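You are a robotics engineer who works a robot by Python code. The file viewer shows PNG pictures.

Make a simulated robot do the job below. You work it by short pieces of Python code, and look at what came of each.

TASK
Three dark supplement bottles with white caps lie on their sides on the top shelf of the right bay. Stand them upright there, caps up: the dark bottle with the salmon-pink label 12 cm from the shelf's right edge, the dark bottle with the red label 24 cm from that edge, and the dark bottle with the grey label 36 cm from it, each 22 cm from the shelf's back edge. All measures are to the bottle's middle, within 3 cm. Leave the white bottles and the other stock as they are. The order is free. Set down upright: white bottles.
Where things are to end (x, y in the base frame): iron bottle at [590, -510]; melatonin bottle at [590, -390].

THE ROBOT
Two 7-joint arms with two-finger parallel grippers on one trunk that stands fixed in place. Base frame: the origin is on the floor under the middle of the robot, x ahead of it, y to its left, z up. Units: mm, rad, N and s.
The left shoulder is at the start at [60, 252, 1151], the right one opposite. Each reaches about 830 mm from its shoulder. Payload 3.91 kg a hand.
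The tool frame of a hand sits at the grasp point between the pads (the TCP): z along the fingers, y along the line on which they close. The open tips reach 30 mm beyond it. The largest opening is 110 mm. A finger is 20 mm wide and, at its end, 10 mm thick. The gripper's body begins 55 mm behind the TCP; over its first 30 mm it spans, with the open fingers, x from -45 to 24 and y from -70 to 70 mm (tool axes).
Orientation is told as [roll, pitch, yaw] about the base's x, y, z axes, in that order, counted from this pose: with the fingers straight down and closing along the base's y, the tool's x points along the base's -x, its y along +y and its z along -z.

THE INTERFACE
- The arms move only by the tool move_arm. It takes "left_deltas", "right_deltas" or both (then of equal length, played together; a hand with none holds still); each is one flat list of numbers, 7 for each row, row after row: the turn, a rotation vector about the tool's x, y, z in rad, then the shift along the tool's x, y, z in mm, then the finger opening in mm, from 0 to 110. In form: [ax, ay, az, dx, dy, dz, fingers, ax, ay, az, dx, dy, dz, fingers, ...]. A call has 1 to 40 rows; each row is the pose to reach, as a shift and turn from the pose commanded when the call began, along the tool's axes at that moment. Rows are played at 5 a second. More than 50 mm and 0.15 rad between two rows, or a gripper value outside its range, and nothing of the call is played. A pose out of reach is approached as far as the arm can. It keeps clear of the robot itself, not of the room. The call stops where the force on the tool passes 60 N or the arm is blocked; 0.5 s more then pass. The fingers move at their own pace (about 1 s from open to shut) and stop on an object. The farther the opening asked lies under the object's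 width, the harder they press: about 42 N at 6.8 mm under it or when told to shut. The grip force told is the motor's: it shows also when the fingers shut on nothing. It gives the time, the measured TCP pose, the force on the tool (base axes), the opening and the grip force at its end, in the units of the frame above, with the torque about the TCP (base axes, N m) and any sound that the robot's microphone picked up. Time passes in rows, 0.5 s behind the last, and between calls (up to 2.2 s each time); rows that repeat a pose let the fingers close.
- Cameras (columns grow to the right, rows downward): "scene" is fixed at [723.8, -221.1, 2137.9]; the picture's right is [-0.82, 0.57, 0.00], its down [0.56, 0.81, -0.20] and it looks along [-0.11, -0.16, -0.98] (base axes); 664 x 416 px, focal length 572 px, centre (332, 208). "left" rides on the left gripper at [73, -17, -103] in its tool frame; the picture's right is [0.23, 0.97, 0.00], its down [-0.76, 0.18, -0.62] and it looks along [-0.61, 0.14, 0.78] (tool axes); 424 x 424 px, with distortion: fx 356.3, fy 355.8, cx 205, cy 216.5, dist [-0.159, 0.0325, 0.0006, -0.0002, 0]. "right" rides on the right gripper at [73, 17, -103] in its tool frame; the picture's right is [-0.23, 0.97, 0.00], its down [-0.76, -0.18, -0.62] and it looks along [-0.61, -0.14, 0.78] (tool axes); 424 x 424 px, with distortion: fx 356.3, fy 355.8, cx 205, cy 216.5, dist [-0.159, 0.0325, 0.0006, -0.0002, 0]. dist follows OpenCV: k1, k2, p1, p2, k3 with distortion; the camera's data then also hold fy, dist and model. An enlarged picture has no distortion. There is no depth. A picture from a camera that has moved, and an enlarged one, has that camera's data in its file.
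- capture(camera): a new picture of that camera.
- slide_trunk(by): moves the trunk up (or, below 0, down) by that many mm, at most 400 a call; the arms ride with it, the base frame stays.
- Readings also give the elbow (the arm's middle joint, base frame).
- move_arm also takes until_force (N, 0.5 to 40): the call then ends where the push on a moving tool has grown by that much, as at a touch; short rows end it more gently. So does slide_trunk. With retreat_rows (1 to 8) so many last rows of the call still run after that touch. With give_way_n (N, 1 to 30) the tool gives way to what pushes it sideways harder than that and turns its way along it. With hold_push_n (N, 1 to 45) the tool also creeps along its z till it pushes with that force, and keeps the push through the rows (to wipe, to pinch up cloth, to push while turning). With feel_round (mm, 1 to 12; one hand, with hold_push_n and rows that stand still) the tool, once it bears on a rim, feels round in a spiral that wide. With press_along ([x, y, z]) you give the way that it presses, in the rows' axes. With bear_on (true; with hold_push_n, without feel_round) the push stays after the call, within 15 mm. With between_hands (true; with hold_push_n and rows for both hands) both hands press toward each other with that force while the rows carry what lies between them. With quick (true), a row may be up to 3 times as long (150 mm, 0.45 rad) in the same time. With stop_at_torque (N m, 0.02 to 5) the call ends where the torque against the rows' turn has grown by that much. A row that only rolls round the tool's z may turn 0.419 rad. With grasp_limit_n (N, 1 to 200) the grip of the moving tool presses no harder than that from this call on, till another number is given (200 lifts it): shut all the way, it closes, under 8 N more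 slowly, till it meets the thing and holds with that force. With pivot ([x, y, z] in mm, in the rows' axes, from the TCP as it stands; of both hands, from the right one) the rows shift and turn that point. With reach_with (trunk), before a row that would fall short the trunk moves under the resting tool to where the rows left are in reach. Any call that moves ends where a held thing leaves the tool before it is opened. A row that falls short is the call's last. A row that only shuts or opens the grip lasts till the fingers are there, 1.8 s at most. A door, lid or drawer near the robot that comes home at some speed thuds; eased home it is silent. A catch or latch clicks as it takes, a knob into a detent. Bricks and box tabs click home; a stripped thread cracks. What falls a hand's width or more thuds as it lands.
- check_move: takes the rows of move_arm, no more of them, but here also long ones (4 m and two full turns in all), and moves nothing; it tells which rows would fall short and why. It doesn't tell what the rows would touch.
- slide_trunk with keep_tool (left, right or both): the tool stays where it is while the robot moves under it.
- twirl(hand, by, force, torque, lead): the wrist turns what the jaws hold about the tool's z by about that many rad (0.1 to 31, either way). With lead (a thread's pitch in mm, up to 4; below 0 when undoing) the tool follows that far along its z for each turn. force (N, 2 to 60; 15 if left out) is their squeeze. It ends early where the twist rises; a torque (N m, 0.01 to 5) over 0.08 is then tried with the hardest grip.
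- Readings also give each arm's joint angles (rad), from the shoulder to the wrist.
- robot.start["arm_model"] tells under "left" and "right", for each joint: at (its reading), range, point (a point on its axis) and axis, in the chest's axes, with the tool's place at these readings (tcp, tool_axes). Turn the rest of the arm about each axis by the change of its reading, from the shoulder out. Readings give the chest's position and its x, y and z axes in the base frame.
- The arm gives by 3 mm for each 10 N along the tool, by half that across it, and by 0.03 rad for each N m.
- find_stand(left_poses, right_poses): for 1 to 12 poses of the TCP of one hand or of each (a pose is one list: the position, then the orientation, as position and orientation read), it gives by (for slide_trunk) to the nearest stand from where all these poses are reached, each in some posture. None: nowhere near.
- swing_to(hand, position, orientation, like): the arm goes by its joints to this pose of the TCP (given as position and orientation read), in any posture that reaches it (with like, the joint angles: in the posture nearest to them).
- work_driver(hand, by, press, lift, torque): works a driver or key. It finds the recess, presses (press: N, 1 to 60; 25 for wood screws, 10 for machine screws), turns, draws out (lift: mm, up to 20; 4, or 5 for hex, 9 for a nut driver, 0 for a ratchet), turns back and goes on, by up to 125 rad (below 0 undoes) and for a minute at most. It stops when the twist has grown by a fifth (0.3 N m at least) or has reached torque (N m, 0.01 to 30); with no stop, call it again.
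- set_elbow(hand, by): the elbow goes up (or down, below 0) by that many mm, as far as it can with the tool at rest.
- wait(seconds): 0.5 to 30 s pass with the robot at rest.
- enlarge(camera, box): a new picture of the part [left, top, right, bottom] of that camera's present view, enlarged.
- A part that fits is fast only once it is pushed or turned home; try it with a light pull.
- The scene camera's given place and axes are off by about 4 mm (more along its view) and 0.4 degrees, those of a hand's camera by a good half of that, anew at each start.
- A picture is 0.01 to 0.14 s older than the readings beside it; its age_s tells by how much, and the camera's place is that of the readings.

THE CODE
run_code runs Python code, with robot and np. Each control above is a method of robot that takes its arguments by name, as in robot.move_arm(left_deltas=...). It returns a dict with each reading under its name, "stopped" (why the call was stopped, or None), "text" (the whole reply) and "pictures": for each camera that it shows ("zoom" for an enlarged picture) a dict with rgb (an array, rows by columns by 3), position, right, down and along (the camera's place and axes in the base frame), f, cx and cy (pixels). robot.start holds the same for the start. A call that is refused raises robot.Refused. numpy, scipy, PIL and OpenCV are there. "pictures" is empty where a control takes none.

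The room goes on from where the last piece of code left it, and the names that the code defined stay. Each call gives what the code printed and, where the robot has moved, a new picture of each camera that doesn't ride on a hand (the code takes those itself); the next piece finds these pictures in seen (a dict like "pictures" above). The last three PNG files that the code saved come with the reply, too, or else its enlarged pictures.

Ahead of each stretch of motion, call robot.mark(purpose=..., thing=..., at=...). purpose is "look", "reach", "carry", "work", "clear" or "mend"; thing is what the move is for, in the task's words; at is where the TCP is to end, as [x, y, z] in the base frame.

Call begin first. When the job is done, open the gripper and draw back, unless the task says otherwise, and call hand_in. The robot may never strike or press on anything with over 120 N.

Request:
begin()

```text
The code runs in /workdir/runs/start0.
t: 0.0
left_position: [326.1, 319.7, 1196.8]
left_orientation: [0.001, 0.001, 0.0]
left_contact_force: [-0.2, -0.6, -0.4]
left_moment: [-0.03, -0.01, -0.03]
left_grip_width: 109.8
left_grip_force: 0.1
left_joint angles: [0.367, 2.131, 0.632, 2.136, -0.819, 1.655, -2.335]
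left_elbow: [98.3, 523.4, 1340.7]
right_position: [332.0, -464.2, 1220.8]
right_orientation: [0.0, -0.002, 0.0]
right_contact_force: [0.3, -0.2, 0.5]
right_moment: [0.01, 0.0, -0.01]
right_grip_width: 109.8
right_grip_force: 0.1
right_joint angles: [0.693, 2.058, 0.197, 1.857, 2.178, -1.838, 0.356]
right_elbow: [47.4, -543.7, 1314.7]
trunk travel left (down, up): [-413.0, 101.0]
chest position: [41.0, 0.4, 1158.2]
chest axes: [[0.9028, 0.0, -0.43], [0.0, 1.0, 0.0], [0.43, 0.0, 0.9028]]
at 0 s; pictures: scene
```

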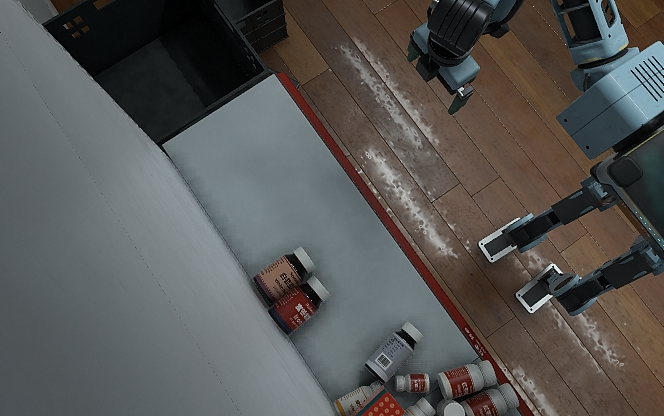

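```python
import numpy as np, json
from PIL import Image
s=robot.start
print(s.keys())
print({k:v for k,v in s['pictures']['scene'].items() if k!='rgb'})
print(s['arm_model'])
def sv(p,name,scale=1):
    im=Image.fromarray(np.array(p['rgb']).astype(np.uint8))
    if scale!=1: im=im.resize((int(im.width*scale),int(im.height*scale)),Image.LANCZOS)
    im.save(name)
sv(s['pictures']['scene'],'a.png',2)
r=robot.capture(camera='right'); sv(r['pictures']['right'],'b.png',2); pr0=r['pictures']['right']
r=robot.capture(camera='left'); sv(r['pictures']['left'],'c.png',2); pl0=r['pictures']['left']
print({k:v for k,v in pr0.items() if k!='rgb'})
```

```text
dict_keys(['stopped', 'text', 't', 'left_position', 'left_orientation', 'left_contact_force', 'left_moment', 'left_grip_width', 'left_grip_force', 'left_joint angles', 'left_elbow', 'right_position', 'right_orientation', 'right_contact_force', 'right_moment', 'right_grip_width', 'right_grip_force', 'right_joint angles', 'right_elbow', 'trunk travel left (down, up)', 'chest position', 'chest axes', 'pictures', 'arm_model'])
{'position': array([ 723.8, -221.1, 2137.9]), 'right': array([-0.8237,  0.567 ,  0.    ]), 'down': array([ 0.5561,  0.8079, -0.195 ]), 'along': array([-0.1106, -0.1606, -0.9808]), 'f': 571.5, 'cx': 332.0, 'cy': 208.0, 'age_s': 0.056}
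{'left': {'at': [0.36652, 2.13105, 0.63163, 2.13663, -0.81873, 1.6544, -2.33508], 'range': [[-1.15192, 2.96706], [-0.40143, 2.56563], [-2.56563, 2.56563], [0.03491, 2.51327], [-2.86234, 2.86234], [-2.00713, 2.00713], [-3.00197, 3.00197]], 'point': [[20.0, 182.0, 0.0], [20.0, 252.0, 0.0], [1.0, 336.6, 49.5], [-26.1, 524.5, 187.8], [36.0, 470.2, 249.1], [158.5, 320.0, 326.9], [182.2, 320.0, 277.3]], 'axis': [[0.0, -1.0, 0.0], [0.9336, 0.0, 0.3583], [0.1904, -0.8471, -0.4962], [0.7963, 0.4289, -0.4266], [-0.5868, 0.7191, -0.3723], [0.6514, 0.6923, 0.3104], [-0.4303, 0.0001, 0.9027]], 'slides': [False, False, False, False, False, False, False], 'tcp': [240.3, 320.0, 155.4], 'tool_axes': [[-0.9027, -0.0004, -0.4303], [-0.0003, 1.0, -0.0002], [0.4303, -0.0001, -0.9027]]}, 'right': {'at': [0.69307, 2.05757, 0.19652, 1.85668, 2.17747, -1.83731, 0.35657], 'range': [[-1.15192, 2.96706], [-0.40143, 2.56563], [-2.56563, 2.56563], [0.03491, 2.51327], [-2.86234, 2.86234], [-2.00713, 2.00713], [-3.00197, 3.00197]], 'point': [[20.0, -182.0, 0.0], [20.0, -252.0, 0.0], [-9.8, -340.2, 35.9], [-60.1, -543.4, 142.5], [5.7, -535.0, 221.0], [152.5, -464.6, 352.0], [176.1, -464.6, 302.4]], 'axis': [[0.0, -1.0, 0.0], [-0.7693, 0.0, -0.6389], [-0.2989, -0.8838, 0.3599], [-0.7041, 0.4588, 0.542], [0.7023, 0.3368, 0.6271], [0.3151, -0.9371, 0.1505], [0.4309, -0.0001, -0.9024]], 'slides': [False, False, False, False, False, False, False], 'tcp': [234.3, -464.6, 180.5], 'tool_axes': [[-0.9024, -0.0001, -0.4309], [0.0, 1.0, -0.0001], [0.4309, -0.0001, -0.9024]]}}
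{'position': array([ 257.7, -447.2, 1324.6]), 'right': array([ 2.264e-01,  9.741e-01, -6.000e-04]), 'down': array([ 0.7616, -0.1767,  0.6236]), 'along': array([ 0.6073, -0.1416, -0.7818]), 'f': 356.3, 'cx': 205.0, 'cy': 216.5, 'fy': 355.8, 'dist': array([-0.159 ,  0.0325,  0.0006, -0.0002,  0.    ]), 'model': 'radial', 'age_s': 0.021}
at 0 s; pictures: a.png, b.png, c.png
```

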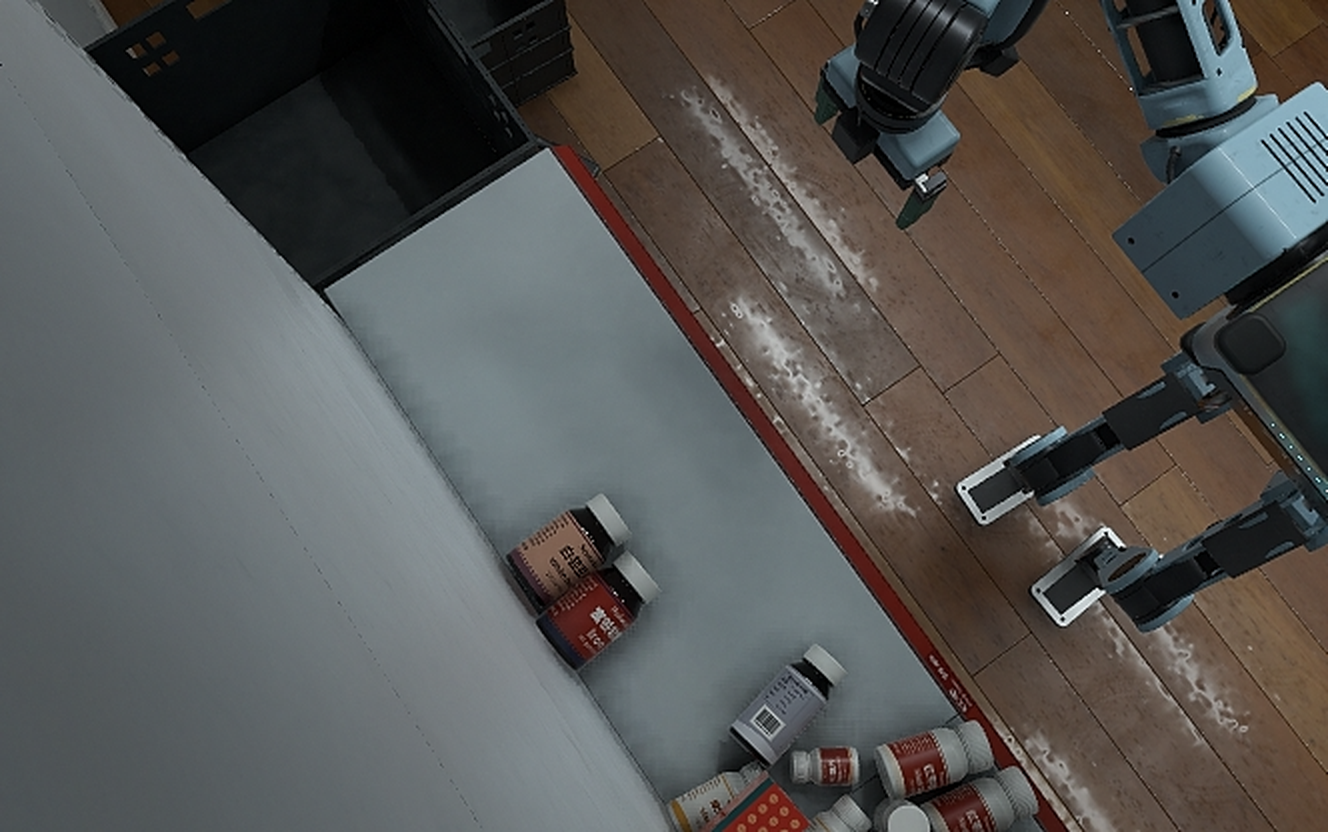

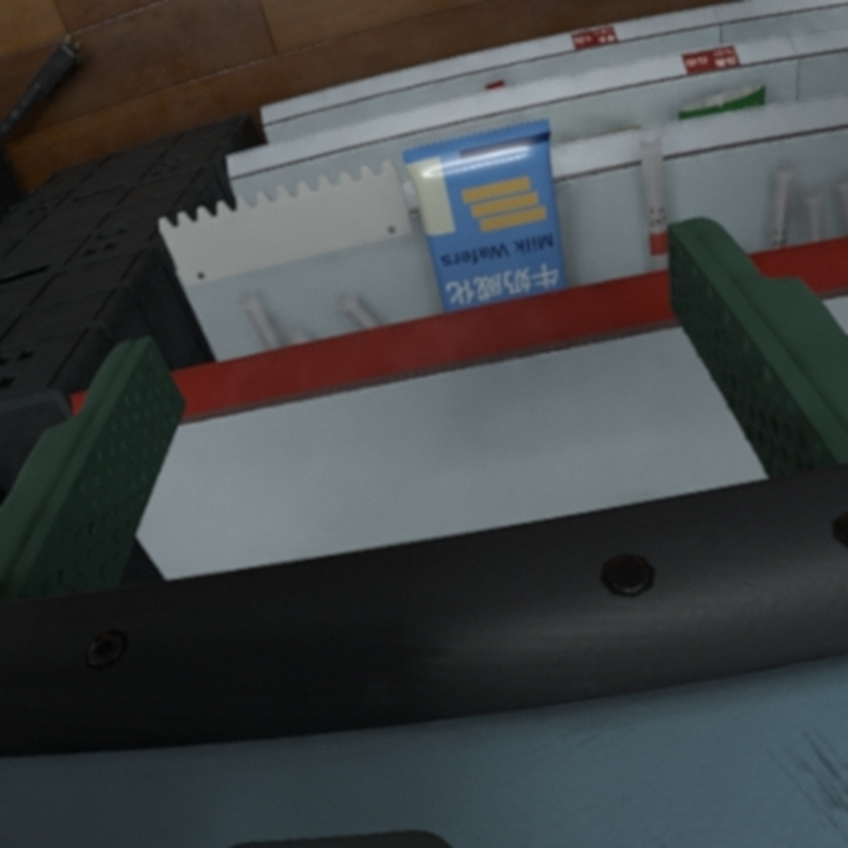

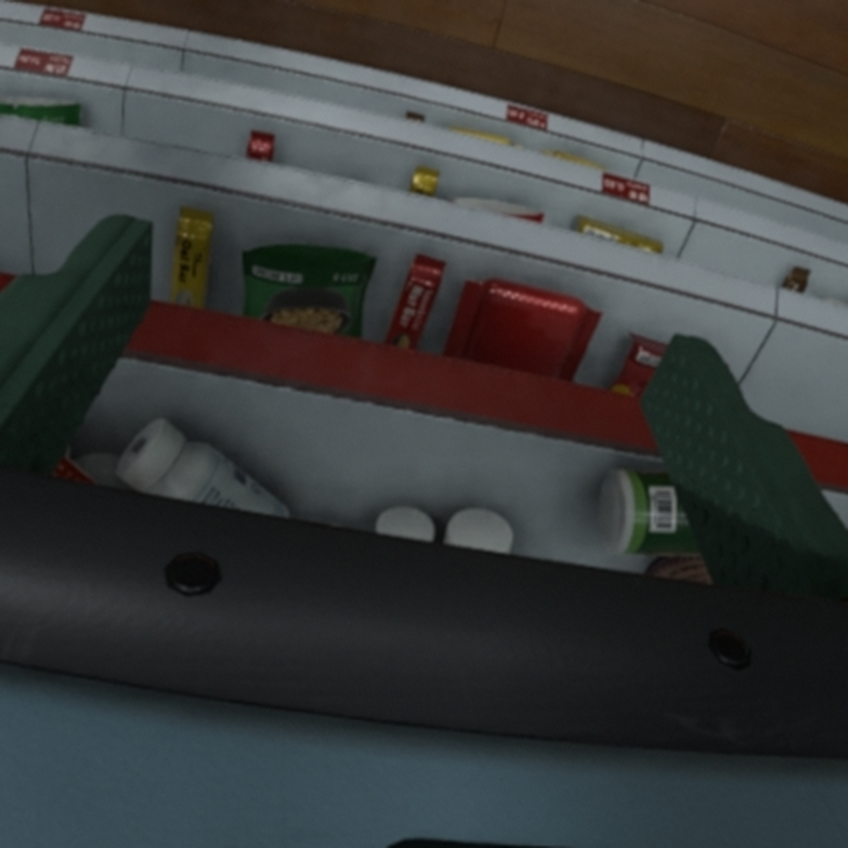

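```python
Z={}
for n,b in dict(z1=[235,235,345,345],z2=[330,306,440,416],z3=[140,50,320,170]).items():
    r=robot.enlarge(camera='scene',box=b); p=r['pictures']['zoom']; Z[n]=p
    print(n,np.array(p['rgb']).shape,{k:v for k,v in p.items() if k!='rgb'})
    sv(p,n+'.png',2)
```

```text
z1 (416, 664, 3) {'position': array([ 723.8, -221.1, 2137.9]), 'right': array([-0.8237,  0.567 ,  0.    ]), 'down': array([ 0.5561,  0.8079, -0.195 ]), 'along': array([-0.1106, -0.1606, -0.9808]), 'f': 2161.2, 'cx': 490.8, 'cy': -102.1, 'age_s': 0.056}
z2 (416, 664, 3) {'position': array([ 723.8, -221.1, 2137.9]), 'right': array([-0.8237,  0.567 ,  0.    ]), 'down': array([ 0.5561,  0.8079, -0.195 ]), 'along': array([-0.1106, -0.1606, -0.9808]), 'f': 2161.2, 'cx': 131.6, 'cy': -370.6, 'age_s': 0.056}
z3 (416, 664, 3) {'position': array([ 723.8, -221.1, 2137.9]), 'right': array([-0.8237,  0.567 ,  0.    ]), 'down': array([ 0.5561,  0.8079, -0.195 ]), 'along': array([-0.1106, -0.1606, -0.9808]), 'f': 1981.1, 'cx': 685.6, 'cy': 547.7, 'age_s': 0.056}
at 0 s; pictures: z1.png, z2.png, z3.png
```

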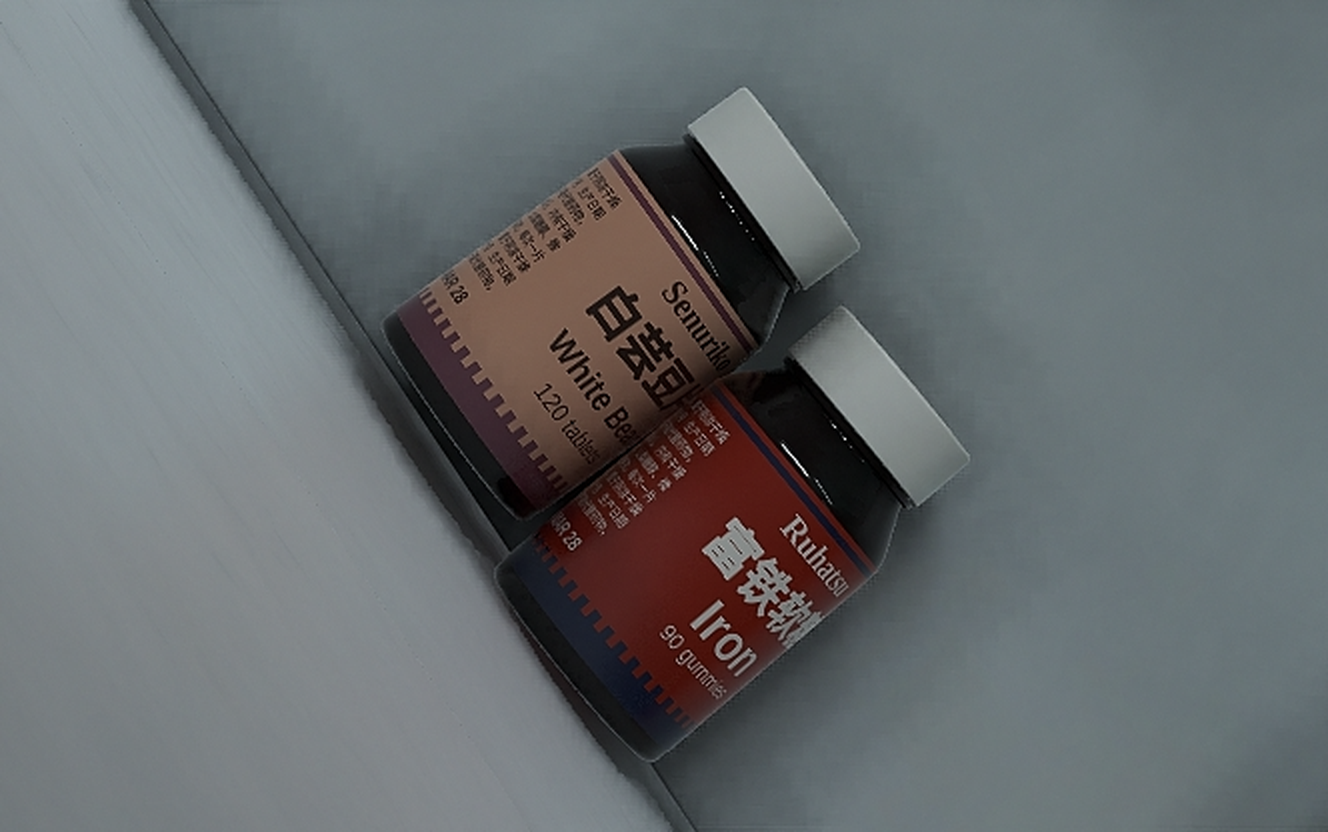

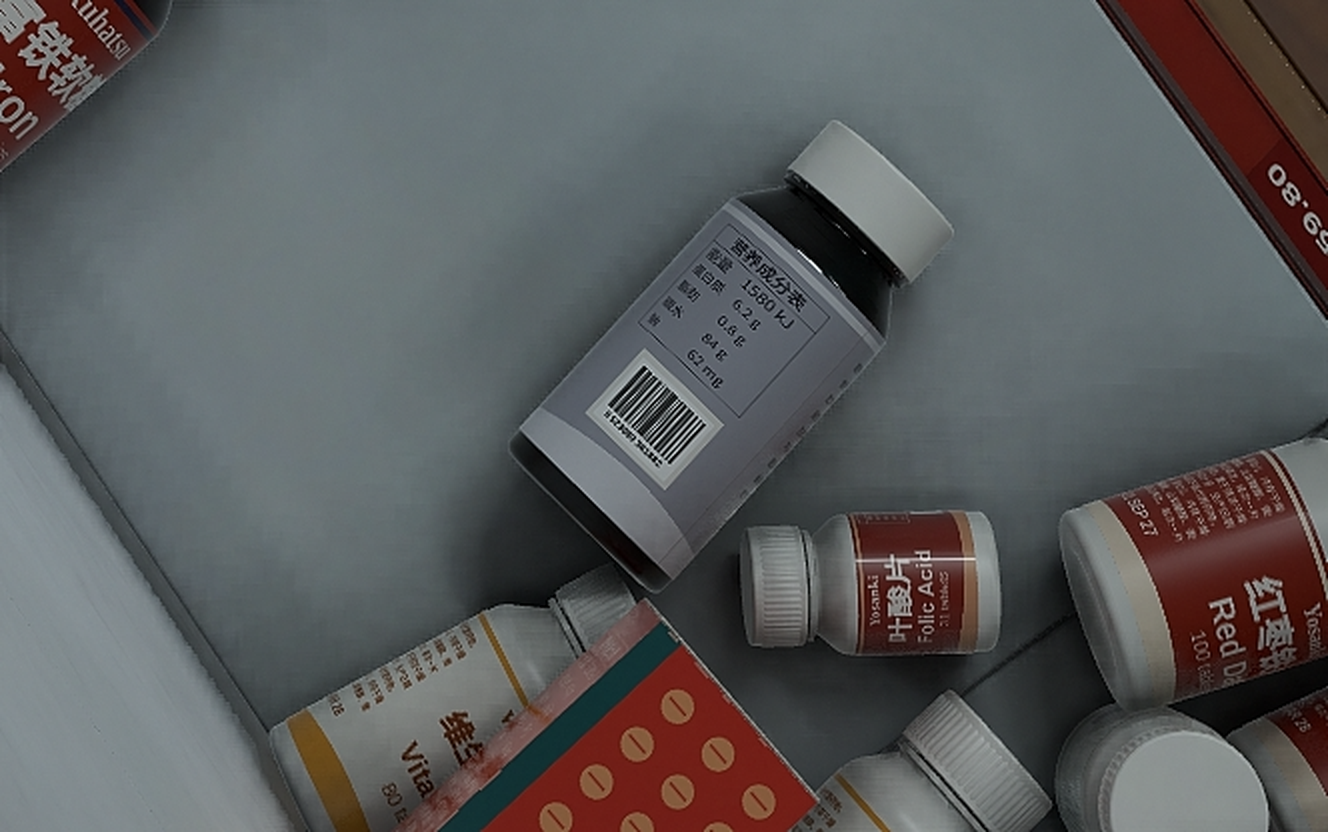

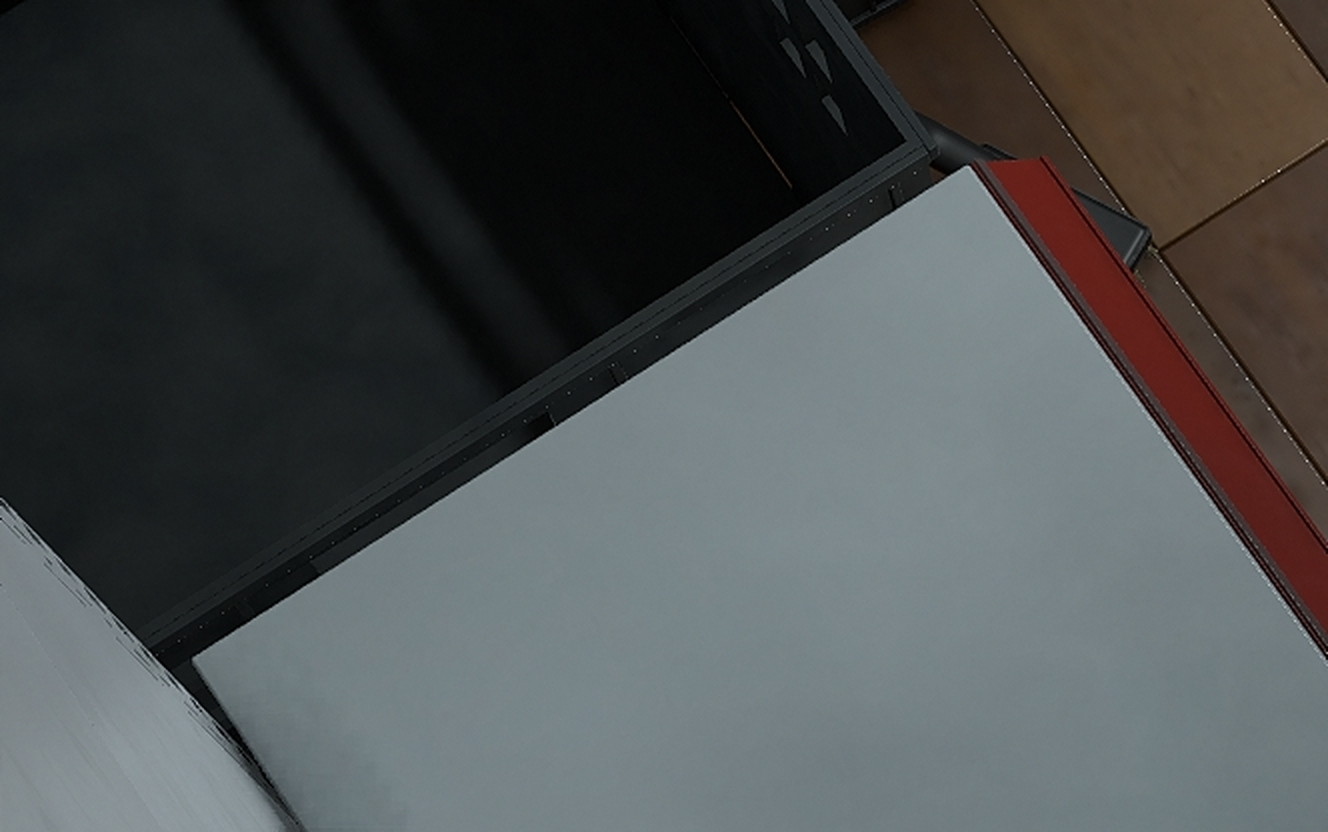

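```python
import cv2
from scipy.spatial.transform import Rotation as Rot
np.set_printoptions(precision=3,suppress=True,linewidth=160)
def ray(p,u,v,sc=1):
    u=(u+0.5)/sc-0.5 if sc!=1 else u; v=(v+0.5)/sc-0.5 if sc!=1 else v
    if 'dist' in p and p.get('dist') is not None:
        K=np.array([[p['f'],0,p['cx']],[0,p['fy'],p['cy']],[0,0,1]])
        x,y=cv2.undistortPointsIter(np.array([[[u,v]]],float),K,np.array(p['dist']),None,None,(3,100,1e-9))[0,0]
    else:
        x=(u-p['cx'])/p['f'];y=(v-p['cy'])/p['f']
    d=np.array(p['along'])+x*np.array(p['right'])+y*np.array(p['down'])
    return np.array(p['position'],float),d/np.linalg.norm(d)
def onz(p,u,v,z,sc=1):
    o,d=ray(p,u,v,sc); return o+d*(z-o[2])/d[2]
def proj(p,P):
    P=np.atleast_2d(P)-np.array(p['position'])
    c=np.stack([P@np.array(p['right']),P@np.array(p['down']),P@np.array(p['along'])],1)
    if p.get('dist') is not None:
        K=np.array([[p['f'],0,p['cx']],[0,p['fy'],p['cy']],[0,0,1]])
        return cv2.projectPoints(c,np.zeros(3),np.zeros(3),K,np.array(p['dist']))[0][:,0]
    return np.stack([p['cx']+p['f']*c[:,0]/c[:,2],p['cy']+p['f']*c[:,1]/c[:,2]],1)
def tri(*rays):
    A=np.zeros((3,3));b=np.zeros(3)
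    for o,d in rays:
        M=np.eye(3)-np.outer(d,d);A+=M;b+=M@o
    P=np.linalg.solve(A,b)
    return P,[np.linalg.norm(np.cross(P-o,d)) for o,d in rays]
sc0=s['pictures']['scene']
for z in [900,950,1000,1020,1040,1060,1080,1100]:
    print(z,'BR',onz(Z['z3'],193,660,z,2),'FR',onz(Z['z3'],969,166,z,2),'front',onz(Z['z2'],1326,320,z,2),'R cam',onz(pr0,184,424,z,2),onz(pr0,680,328,z,2),onz(pr0,150,555,z,2),'L',onz(pl0,125,358,z,2))
```

```text
900 BR [ 818.332 -760.67   900.   ] FR [ 515.423 -761.037  900.   ] front [511.309  -8.089 900.   ] R cam [ 539.176 -691.109  900.   ] [ 538.068 -319.388  900.   ] [ 671.837 -787.032  900.   ] L [545.262 171.238 900.   ]
950 BR [ 814.514 -738.876  950.   ] FR [ 523.839 -739.228  950.   ] front [519.891 -16.693 950.   ] R cam [ 506.03  -662.386  950.   ] [ 505.053 -334.439  950.   ] [ 623.069 -747.014  950.   ] L [508.85  187.642 950.   ]
1000 BR [ 810.695 -717.082 1000.   ] FR [ 532.256 -717.42  1000.   ] front [ 528.474  -25.296 1000.   ] R cam [ 472.884 -633.664 1000.   ] [ 472.037 -349.49  1000.   ] [ 574.301 -706.996 1000.   ] L [ 472.439  204.046 1000.   ]
1020 BR [ 809.168 -708.365 1020.   ] FR [ 535.623 -708.696 1020.   ] front [ 531.907  -28.738 1020.   ] R cam [ 459.626 -622.175 1020.   ] [ 458.831 -355.51  1020.   ] [ 554.794 -690.989 1020.   ] L [ 457.875  210.607 1020.   ]
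1040 BR [ 807.641 -699.647 1040.   ] FR [ 538.989 -699.973 1040.   ] front [ 535.34   -32.179 1040.   ] R cam [ 446.367 -610.687 1040.   ] [ 445.625 -361.531 1040.   ] [ 535.287 -674.982 1040.   ] L [ 443.311  217.169 1040.   ]
1060 BR [ 806.114 -690.93  1060.   ] FR [ 542.356 -691.249 1060.   ] front [ 538.773  -35.621 1060.   ] R cam [ 433.109 -599.198 1060.   ] [ 432.418 -367.551 1060.   ] [ 515.78  -658.975 1060.   ] L [ 428.746  223.73  1060.   ]
1080 BR [ 804.586 -682.212 1080.   ] FR [ 545.722 -682.526 1080.   ] front [ 542.207  -39.062 1080.   ] R cam [ 419.85  -587.709 1080.   ] [ 419.212 -373.571 1080.   ] [ 496.272 -642.968 1080.   ] L [ 414.182  230.291 1080.   ]
1100 BR [ 803.059 -673.495 1100.   ] FR [ 549.089 -673.802 1100.   ] front [ 545.64   -42.504 1100.   ] R cam [ 406.592 -576.22  1100.   ] [ 406.006 -379.592 1100.   ] [ 476.765 -626.961 1100.   ] L [ 399.617  236.853 1100.   ]
at 0 s; pictures: none, as the robot has not moved
```

```python
AM=s['arm_model']['right']
q_at=np.array(AM['at']);PT=np.array(AM['point']);AX=np.array(AM['axis']);AX/=np.linalg.norm(AX,axis=1)[:,None];RG=np.array(AM['range'])
T0=np.array(AM['tcp']);R0=np.array(AM['tool_axes']).T
CH=np.array(s['chest position']);CR=np.array(s['chest axes']).T
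def fk(q,full=False):
    R=np.eye(3);t=np.zeros(3);pts=[];axs=[]
    for i in range(7):
        pts.append(CH+CR@(R@PT[i]+t));axs.append(CR@R@AX[i])
        Ri=Rot.from_rotvec(AX[i]*(q[i]-q_at[i])).as_matrix()
        t=R@(PT[i]-Ri@PT[i])+t;R=R@Ri
    p=CH+CR@(R@T0+t);Rt=CR@R@R0
    return (p,Rt,np.array(pts),np.array(axs)) if full else (p,Rt)
q0=np.array(s['right_joint angles'])
print(fk(q0,True))
RD=np.diag([-1.,1,-1])
def o2R(o): return Rot.from_euler('xyz',o).as_matrix()@RD
def R2o(R): return Rot.from_matrix(R@RD.T).as_euler('xyz')
for n,b in dict(z4=[245,240,335,310],z5=[245,270,335,340],z6=[350,316,440,386]).items():
    r=robot.enlarge(camera='scene',box=b); p=r['pictures']['zoom']; Z[n]=p
    a=np.array(p['rgb']).astype(float); a=255*(a/255)**0.65
    Image.fromarray(a.astype(np.uint8)).resize((1328,832),Image.LANCZOS).save(n+'.png')
```

```text
(array([ 329.949, -464.031, 1220.551]), array([[-1.   , -0.001,  0.   ],
       [-0.001,  1.   , -0.   ],
       [-0.   , -0.   , -1.   ]]), array([[  59.056, -181.6  , 1149.6  ],
       [  59.056, -251.6  , 1149.6  ],
       [  47.583, -339.78 , 1194.862],
       [  47.992, -542.924, 1312.826],
       [ 141.139, -534.465, 1355.416],
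       [ 329.963, -463.962, 1410.555],
       [ 329.907, -463.982, 1355.628]]), array([[ 0.   , -1.   ,  0.   ],
       [-0.969,  0.   , -0.246],
       [-0.115, -0.884,  0.454],
       [-0.403,  0.459,  0.792],
       [ 0.904,  0.337,  0.264],
       [ 0.35 , -0.937,  0.001],
       [ 0.   , -0.   , -1.   ]]))
at 0 s; pictures: z4.png, z5.png, z6.png
```

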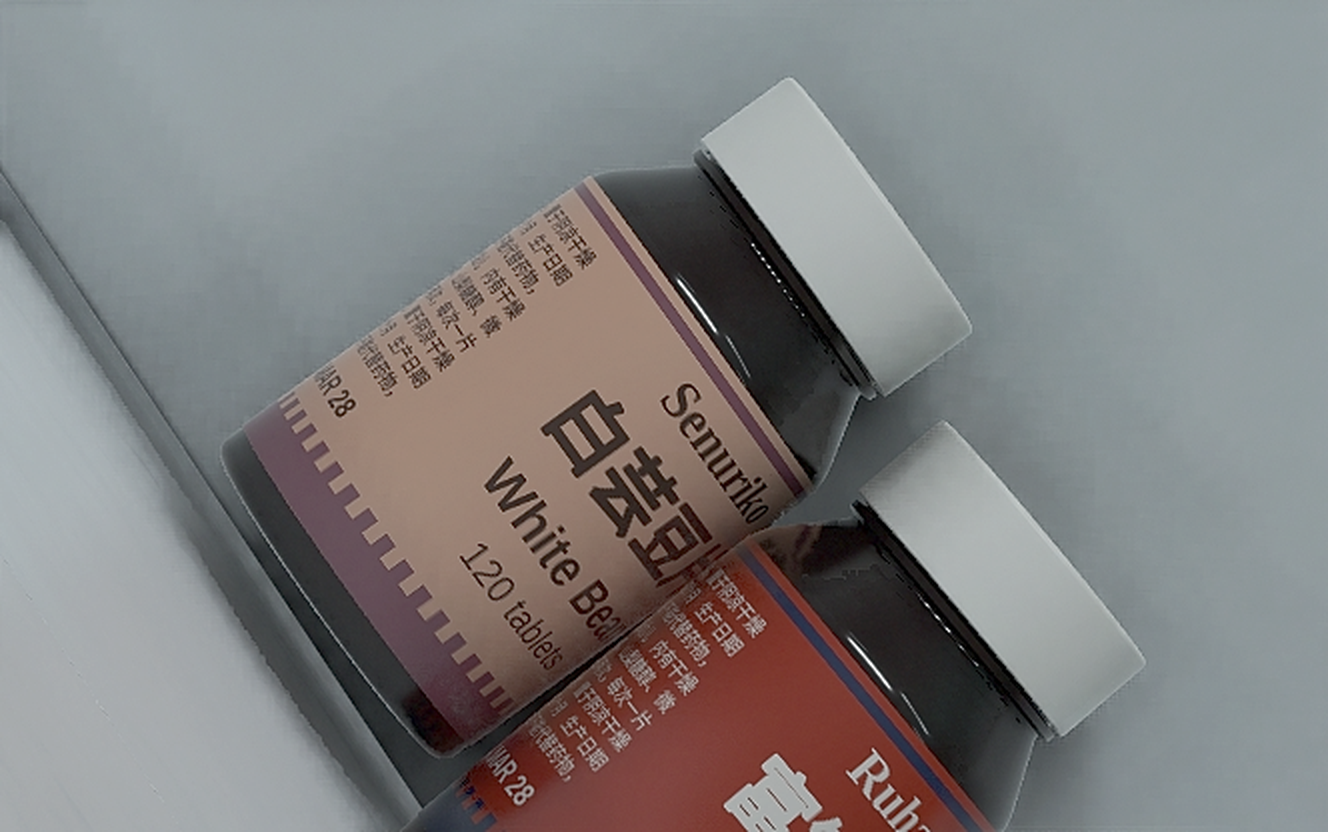

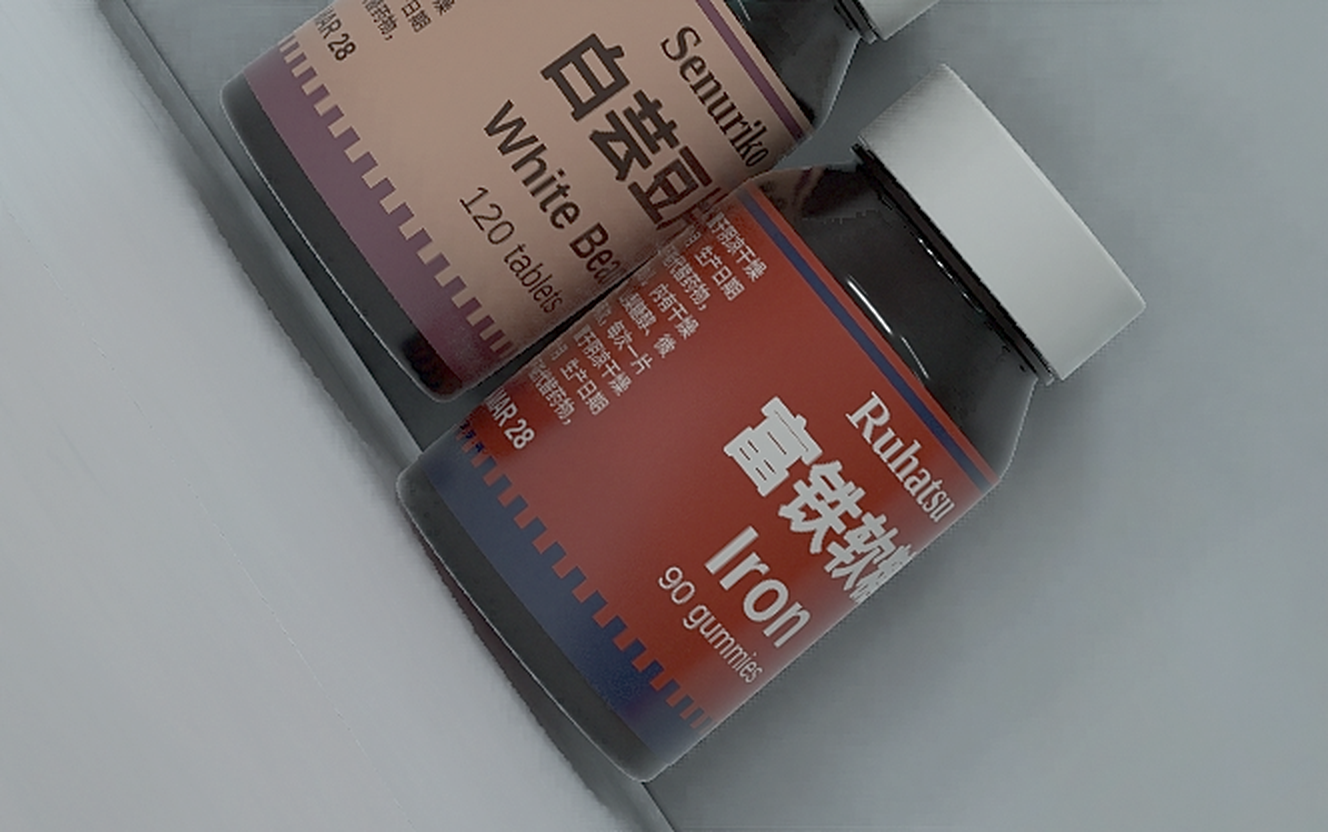

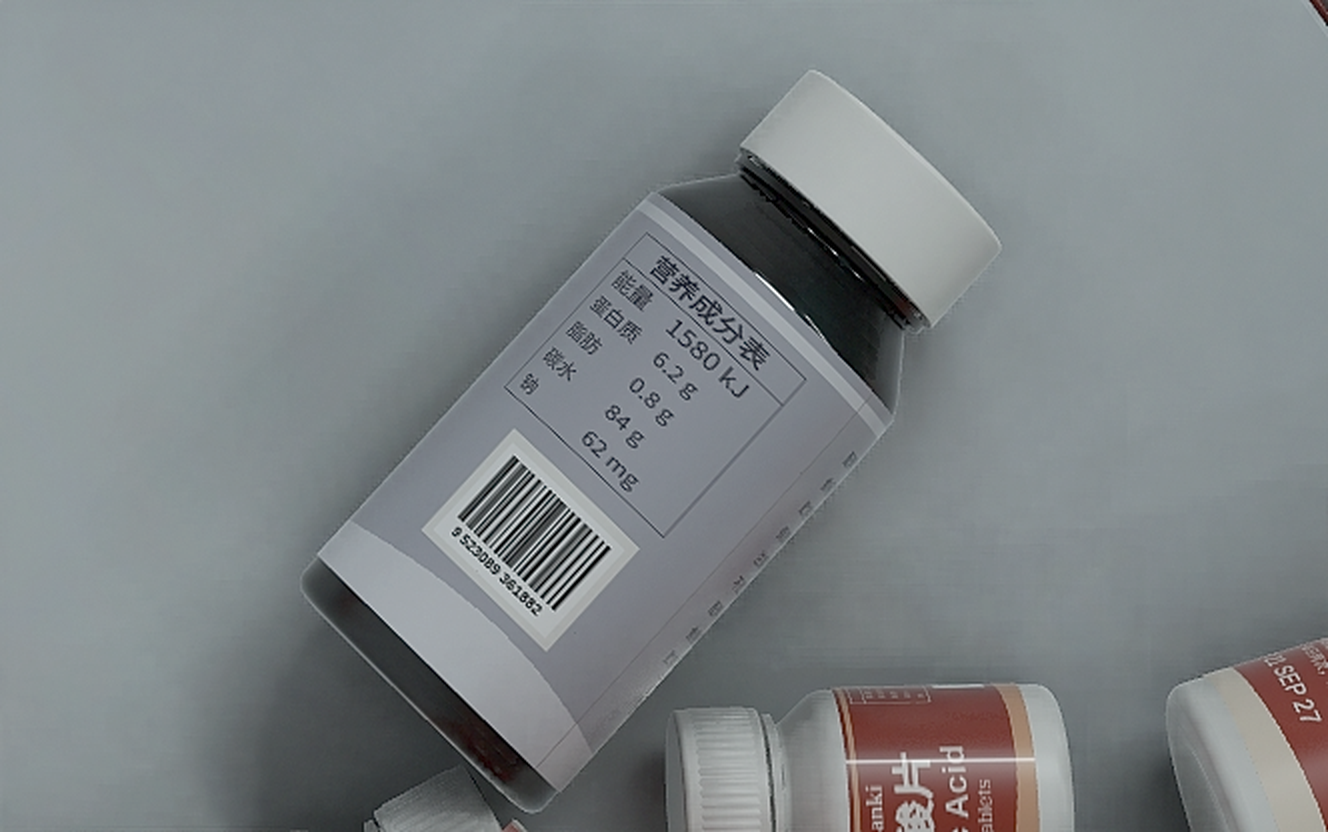

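```python
ZS=930
def meas(p,pairs,z):
    out=[]
    for n,(a,b) in pairs.items():
        A=onz(p,*a,z,2);B=onz(p,*b,z,2);out.append((A+B)/2);print('  ',n,(A+B)/2,round(np.linalg.norm(A-B),1),A[:2],B[:2])
    d=out[-1]-out[0];print('   len',np.linalg.norm(d),'az',np.degrees(np.arctan2(d[1],d[0])))
    return out
PS=dict(top=((791,76),(973,330)),capb=((700,141),(884,397)),sh=((594,174),(815,487)),bot=((215,447),(437,760)))
PRd=dict(top=((944,63),(1147,305)),capb=((857,137),(1060,381)),sh=((750,181),(1001,480)),bot=((393,485),(643,785)))
PG=dict(top=((811,67),(1003,247)),capb=((738,149),(929,329)),sh=((656,191),(893,415)),bot=((297,585),(536,814)))
for n,p,pp,r_ in [('salmon',Z['z4'],PS,33),('red',Z['z5'],PRd,34),('grey',Z['z6'],PG,27)]:
    print(n);meas(p,pp,ZS+r_)
def Rg(az,th):  # grasp: camera below / toward robot
    az,th=np.radians([az,th]);z=np.array([np.cos(th)*np.cos(az),np.cos(th)*np.sin(az),-np.sin(th)]);y=np.array([-np.sin(az),np.cos(az),0]);return np.stack([np.cross(y,z),y,z],1)
def Rp(az,th):  # place: tool (90-th) below horizontal, camera above
    return Rg(az,90-th)@np.diag([-1,-1,1.])
for th in (45,55,65):
  for az in (0,-45,-90,-135,-180):
    poses=[[590,-630,1040]+list(R2o(Rp(az,th)))]
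    r=robot.find_stand(right_poses=poses)
    print(th,az,r['text'][:150].replace('\n',' | '))
```

```text
salmon
   top [ 689.98  -356.393  963.   ] 54.5 [ 690.608 -383.625] [ 689.353 -329.16 ]
   capb [ 709.227 -355.741  963.   ] 54.9 [ 709.97  -383.162] [ 708.485 -328.32 ]
   sh [ 727.614 -355.54   963.   ] 66.6 [ 728.32  -388.811] [ 726.908 -322.268]
   bot [ 807.056 -353.475  963.   ] 66.1 [ 808.181 -386.527] [ 805.931 -320.422]
   len 117.11226195205519 az 1.4276172787739372
red
   top [ 699.446 -292.265  964.   ] 54.1 [ 702.162 -319.158] [ 696.73  -265.371]
   capb [ 718.909 -290.185  964.   ] 54.2 [ 721.591 -317.155] [ 716.228 -263.216]
   sh [ 737.401 -288.263  964.   ] 66.5 [ 740.917 -321.345] [ 733.885 -255.181]
   bot [ 815.857 -280.351  964.   ] 66.0 [ 819.558 -313.138] [ 812.157 -247.564]
   len 117.01922595438185 az 5.843388741594717
grey
   top [ 593.364 -113.204  957.   ] 43.7 [ 597.971 -134.557] [588.757 -91.851]
   capb [ 611.676 -109.282  957.   ] 43.5 [ 616.249 -130.528] [607.103 -88.036]
   sh [ 626.144 -106.419  957.   ] 53.9 [ 631.822 -132.769] [620.466 -80.069]
   bot [713.561 -88.019 957.   ] 54.1 [ 719.352 -114.447] [707.77  -61.591]
   len 122.80702789704303 az 11.834003494793256
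45 0 by: 0.0
45 -45 by: 0.0
45 -90 by: 0.0
45 -135 by: None
45 -180 by: None
55 0 by: 0.0
55 -45 by: 0.0
55 -90 by: -100.0
55 -135 by: None
55 -180 by: None
65 0 by: -100.0
65 -45 by: 0.0
65 -90 by: -100.0
65 -135 by: None
65 -180 by: None
at 0 s; pictures: scene
```

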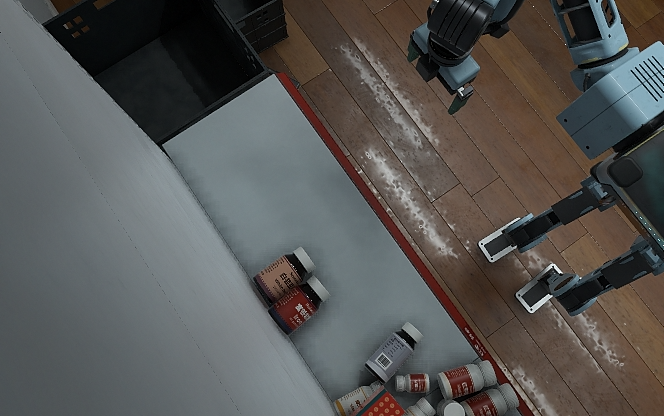

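```python
from scipy.spatial.transform import Slerp
def ik(q,p,R,it=60):
    q=q.copy()
    for _ in range(it):
        pc,Rc,pts,axs=fk(q,True)
        e=np.r_[(p-pc)/300,Rot.from_matrix(R@Rc.T).as_rotvec()]
        if np.linalg.norm(e)<2e-4:break
        J=np.r_[np.cross(axs,pc-pts).T/300,axs.T]
        dq=J.T@np.linalg.solve(J@J.T+1e-4*np.eye(6),e)
        q=np.clip(q+dq*min(1,0.2/np.abs(dq).max()),RG[:,0]+.03,RG[:,1]-.03)
    return q,np.linalg.norm(e)
def simpath(q,wps,n=25):
    p,R=fk(q);R=Rot.from_matrix(R).as_matrix()
    for p1,R1 in wps:
        p1=np.array(p1,float);rv=Rot.from_matrix(R1@R.T).as_rotvec();mx=0;me=0;m6=9
        for k in range(1,n+1):
            qn,e=ik(q,p+(p1-p)*k/n,Rot.from_rotvec(rv*k/n).as_matrix()@R);mx=max(mx,np.abs(qn-q).max());me=max(me,e);q=qn;m6=min(m6,abs(q[5]))
        p,R=p1,R1
        print('  ',p,q,'step %.2f err %.3f min|q6| %.2f'%(mx,me,m6),'elbow',fk(q,True)[2][3].round())
    return q
for th in (45,55):
  for az in (-30,-50,-70):
    print(th,az)
    simpath(q0,[([640,-356,1050],Rg(0,th)),([690,-356,975],Rg(0,th)),([660,-380,1060],Rg(0,th)),([590,-622,1075],Rp(az,th)),([590,-622,1050],Rp(az,th))])
```

```text
45 -30
   [ 640. -356. 1050.] [-0.295  2.404  0.436  1.736  1.324 -0.482  1.126] step 0.09 err 0.000 min|q6| 0.48 elbow [ 251. -466. 1319.]
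   [ 690. -356.  975.] [-0.574  2.497  0.493  1.503  1.226 -0.367  1.212] step 0.01 err 0.000 min|q6| 0.37 elbow [ 307. -440. 1271.]
   [ 660. -380. 1060.] [-0.32   2.402  0.442  1.616  1.514 -0.457  0.901] step 0.01 err 0.000 min|q6| 0.37 elbow [ 255. -466. 1314.]
   [ 590. -622. 1075.] [-0.129  2.056  0.312  1.461  1.406 -0.724 -2.23 ] step 0.20 err 0.000 min|q6| 0.47 elbow [ 172. -542. 1271.]
   [ 590. -622. 1050.] [-0.174  2.049  0.303  1.473  1.352 -0.68  -2.17 ] step 0.00 err 0.000 min|q6| 0.68 elbow [ 176. -543. 1264.]
45 -50
   [ 640. -356. 1050.] [-0.295  2.404  0.436  1.736  1.324 -0.482  1.126] step 0.09 err 0.000 min|q6| 0.48 elbow [ 251. -466. 1319.]
   [ 690. -356.  975.] [-0.574  2.497  0.493  1.503  1.226 -0.367  1.212] step 0.01 err 0.000 min|q6| 0.37 elbow [ 307. -440. 1271.]
   [ 660. -380. 1060.] [-0.32   2.402  0.442  1.616  1.514 -0.457  0.901] step 0.01 err 0.000 min|q6| 0.37 elbow [ 255. -466. 1314.]
   [ 590. -622. 1075.] [-0.206  2.222  0.276  1.433  1.347 -0.879 -1.776] step 0.21 err 0.000 min|q6| 0.49 elbow [ 208. -511. 1298.]
   [ 590. -622. 1050.] [-0.251  2.217  0.269  1.445  1.301 -0.845 -1.715] step 0.00 err 0.000 min|q6| 0.85 elbow [ 214. -513. 1290.]
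45 -70
   [ 640. -356. 1050.] [-0.295  2.404  0.436  1.736  1.324 -0.482  1.126] step 0.09 err 0.000 min|q6| 0.48 elbow [ 251. -466. 1319.]
   [ 690. -356.  975.] [-0.574  2.497  0.493  1.503  1.226 -0.367  1.212] step 0.01 err 0.000 min|q6| 0.37 elbow [ 307. -440. 1271.]
   [ 660. -380. 1060.] [-0.32   2.402  0.442  1.616  1.514 -0.457  0.901] step 0.01 err 0.000 min|q6| 0.37 elbow [ 255. -466. 1314.]
   [ 590. -622. 1075.] [-0.334  2.365  0.302  1.299  1.452 -1.077 -1.521] step 0.22 err 0.000 min|q6| 0.50 elbow [ 250. -479. 1303.]
   [ 590. -622. 1050.] [-0.376  2.361  0.295  1.311  1.425 -1.045 -1.469] step 0.00 err 0.000 min|q6| 1.04 elbow [ 256. -480. 1294.]
55 -30
   [ 640. -356. 1050.] [-0.325  2.446  0.479  1.613  1.767 -0.608  0.729] step 0.05 err 0.000 min|q6| 0.61 elbow [ 262. -454. 1321.]
   [ 690. -356.  975.] [-0.596  2.534  0.535  1.377  1.791 -0.501  0.677] step 0.01 err 0.000 min|q6| 0.50 elbow [ 315. -429. 1270.]
   [ 660. -380. 1060.] [-0.382  2.417  0.546  1.483  1.851 -0.662  0.566] step 0.01 err 0.000 min|q6| 0.51 elbow [ 267. -460. 1307.]
   [ 590. -622. 1075.] [-0.028  2.151  0.048  1.579  1.043 -0.513 -1.763] step 0.12 err 0.000 min|q6| 0.51 elbow [ 169. -529. 1299.]
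   [ 590. -622. 1050.] [-0.089  2.113  0.085  1.585  0.938 -0.52  -1.688] step 0.00 err 0.000 min|q6| 0.51 elbow [ 173. -535. 1284.]
55 -50
   [ 640. -356. 1050.] [-0.325  2.446  0.479  1.613  1.767 -0.608  0.729] step 0.05 err 0.000 min|q6| 0.61 elbow [ 262. -454. 1321.]
   [ 690. -356.  975.] [-0.596  2.534  0.535  1.377  1.791 -0.501  0.677] step 0.01 err 0.000 min|q6| 0.50 elbow [ 315. -429. 1270.]
   [ 660. -380. 1060.] [-0.382  2.417  0.546  1.483  1.851 -0.662  0.566] step 0.01 err 0.000 min|q6| 0.51 elbow [ 267. -460. 1307.]
   [ 590. -622. 1075.] [-0.165  2.288  0.126  1.548  1.069 -0.803 -1.436] step 0.13 err 0.000 min|q6| 0.71 elbow [ 210. -500. 1314.]
   [ 590. -622. 1050.] [-0.219  2.277  0.134  1.554  1.004 -0.794 -1.364] step 0.00 err 0.000 min|q6| 0.79 elbow [ 217. -502. 1304.]
55 -70
   [ 640. -356. 1050.] [-0.325  2.446  0.479  1.613  1.767 -0.608  0.729] step 0.05 err 0.000 min|q6| 0.61 elbow [ 262. -454. 1321.]
   [ 690. -356.  975.] [-0.596  2.534  0.535  1.377  1.791 -0.501  0.677] step 0.01 err 0.000 min|q6| 0.50 elbow [ 315. -429. 1270.]
   [ 660. -380. 1060.] [-0.382  2.417  0.546  1.483  1.851 -0.662  0.566] step 0.01 err 0.000 min|q6| 0.51 elbow [ 267. -460. 1307.]
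   [ 590. -622. 1075.] [-0.32   2.425  0.199  1.398  1.269 -1.052 -1.289] step 0.13 err 0.000 min|q6| 0.72 elbow [ 257. -466. 1313.]
   [ 590. -622. 1050.] [-0.368  2.423  0.196  1.404  1.236 -1.031 -1.231] step 0.00 err 0.000 min|q6| 1.03 elbow [ 264. -466. 1303.]
at 0 s; pictures: none, as the robot has not moved
```

```python
from scipy.ndimage import gaussian_filter1d
last=s
def cur(): return np.array(last['right_position'],float),o2R(last['right_orientation'])
gcmd=110.
def plan(wps,vmax=38,wmax=0.135,ramp=3,blend=0.8):
    """wps: (pos,R,grip[,speed factor]); returns list of (p,R,g), corners blended, eased at both ends"""
    p,R=cur();g=gcmd;P=[p];Q=[Rot.from_matrix(R).as_quat()];G=[g];N=20
    for w in wps:
        p1=np.array(w[0],float);R1=w[1];g1=w[2];f=w[3] if len(w)>3 else 1
        rv=Rot.from_matrix(R1@R.T).as_rotvec()
        n=max(2,int(np.ceil(N*max(np.linalg.norm(p1-p)/vmax,np.linalg.norm(rv)/wmax)/f)))
        for k in range(1,n+1):
            P.append(p+(p1-p)*k/n);qq=Rot.from_matrix(Rot.from_rotvec(rv*k/n).as_matrix()@R).as_quat()
            Q.append(qq if qq@Q[-1]>0 else -qq);G.append(g+(g1-g)*k/n)
        p,R,g=p1,R1,g1
    X=np.c_[P,Q,G];w=int(ramp*N)
    X=np.r_[np.repeat(X[:1],w,0),X,np.repeat(X[-1:],w,0)]
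    ker=np.hanning(w+3)[1:-1];ker/=ker.sum()
    Y=np.stack([np.convolve(X[:,i],ker,'valid') for i in range(8)],1)
    n=int(np.ceil((len(Y)-1)/N));idx=np.round(np.linspace(0,len(Y)-1,n+1)).astype(int)[1:]
    return [(y[:3],Rot.from_quat(y[3:7]).as_matrix(),float(np.clip(y[7],0,110))) for y in Y[idx]]
def rows(path):
    p0,Rc=cur();out=[]
    for p,R,g in path: out+=list(Rot.from_matrix(Rc.T@R).as_rotvec())+list(Rc.T@(p-p0))+[g]
    return [float(x) for x in out]
def show(r):
    print('t',r['t'],'stopped',r['stopped'],'| pos',r['right_position'],'ori',r['right_orientation'],'\n F',r['right_contact_force'],'M',r['right_moment'],'grip',r['right_grip_width'],r['right_grip_force'],'\n q',r['right_joint angles'],'chest',r.get('chest position'))
def go(path,**kw):
    global last,gcmd
    r=robot.move_arm(right_deltas=rows(path),**kw);last=r;gcmd=path[-1][2];show(r);return r
def chk(path):
    r=robot.check_move(right_deltas=rows(path));print(len(path),'rows:',r['text']);return r
def gam(p,name,sc=2,g=0.7):
    a=np.array(p['rgb']).astype(float); a=255*(a/255)**g
    im=Image.fromarray(a.astype(np.uint8));im=im.resize((im.width*sc,im.height*sc),Image.LANCZOS);im.save(name);return im
R1=Rg(1.4,55)
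pre=np.array([690,-358,963])-95*R1[:,2]
path=plan([(pre,R1,66)])
print(pre);c=chk(path);print({k:v for k,v in c.items() if k!='pictures'})
```

```text
[ 635.527 -359.331 1040.819]
13 rows: every row is in reach
{'stopped': None, 'text': 'every row is in reach', 'every row is in reach': ''}
at 0 s; pictures: scene
```

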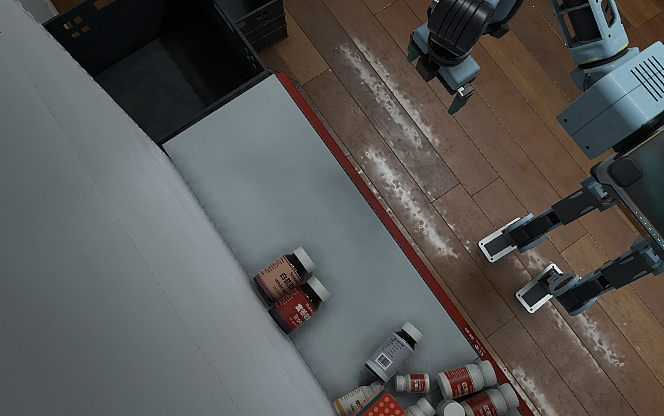

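```python
robot.mark(purpose='reach',thing='dark bottle with the salmon-pink label',at=[692,-358,975])
path=plan([(pre,R1,72)])
go(path)
h1=robot.capture(camera='right')['pictures']['right'];gam(h1,'a.png')
print({k:v for k,v in h1.items() if k!='rgb'})
```

```text
t 3.1 stopped None | pos [635.6, -359.8, 1042.0] ori [-0.003, -0.609, 0.027] 
 F [0.0, 0.2, 0.7] M [0.02, 0.01, 0.01] grip 74.0 0.0 
 q [-0.37, 2.36, 0.576, 1.637, 1.67, -0.668, 0.726] chest [43.6, 0.2, 1158.0]
{'position': array([ 516.5, -346.2, 1085. ]), 'right': array([0.163, 0.978, 0.13 ]), 'down': array([ 0.274, -0.172,  0.946]), 'along': array([ 0.948, -0.119, -0.296]), 'f': 356.3, 'cx': 205.0, 'cy': 216.5, 'fy': 355.8, 'dist': array([-0.159,  0.033,  0.001, -0.   ,  0.   ]), 'model': 'radial', 'age_s': 0.027}
at 3 s; pictures: scene, a.png
```

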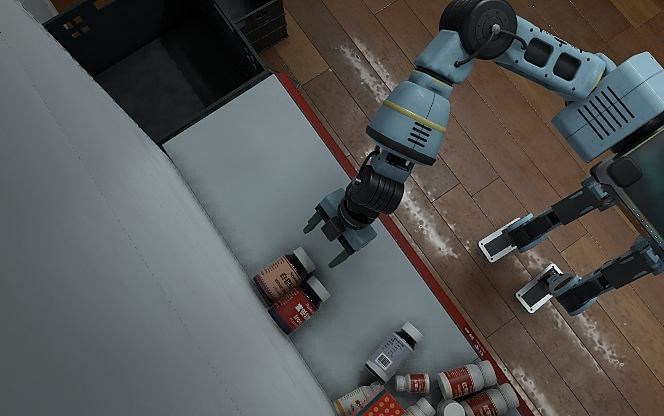

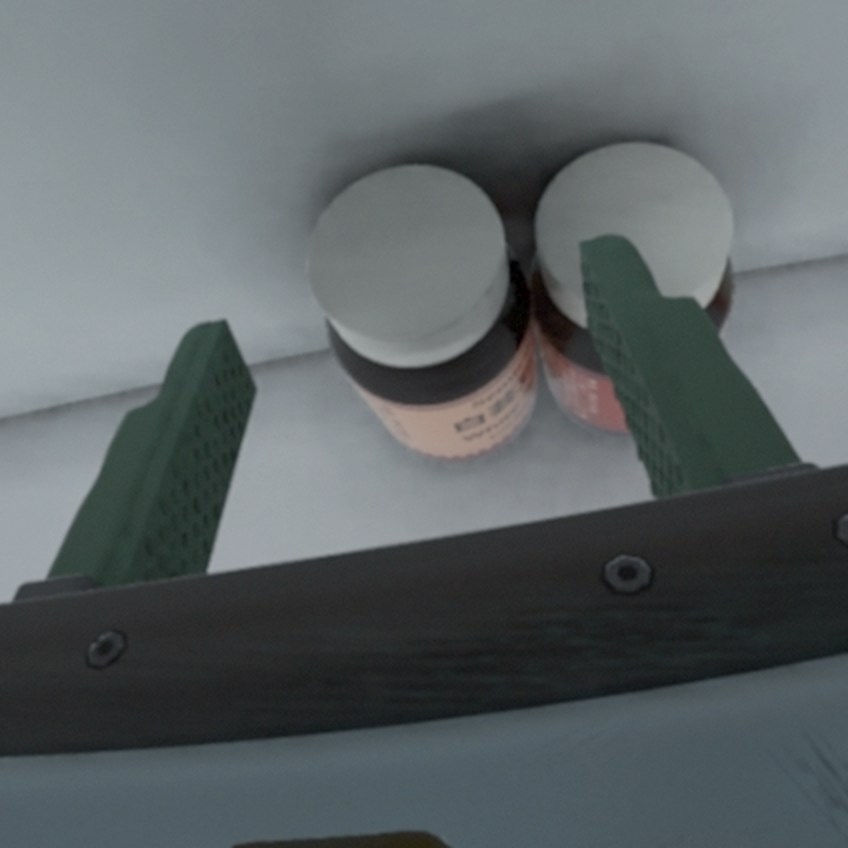

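```python
hz1=robot.enlarge(camera='right',box=[140,40,380,280])['pictures']['zoom'];gam(hz1,'a.png',3,0.9)
sz1=robot.enlarge(camera='scene',box=[270,200,380,290])['pictures']['zoom'];gam(sz1,'b.png',2,0.6)
p1c,R1c=cur()
tips=np.array([p1c+R1c@np.array([x,y,30]) for x in (-10,10) for y in (-47,-37,37,47)])
print(proj(sz1,tips)*2+.5);print(proj(h1,tips)*2+.5)
```

```text
[[476.044 231.333]
 [503.212 268.73 ]
 [706.598 548.704]
 [734.404 586.981]
 [540.224 196.041]
 [567.167 232.961]
 [768.844 509.323]
 [796.413 547.101]]
[[225.459 397.78 ]
 [265.586 389.424]
 [590.523 324.739]
 [636.246 316.067]
 [190.993 324.978]
 [233.459 314.956]
 [581.663 240.097]
 [630.89  230.569]]
at 3 s; pictures: a.png, b.png
```

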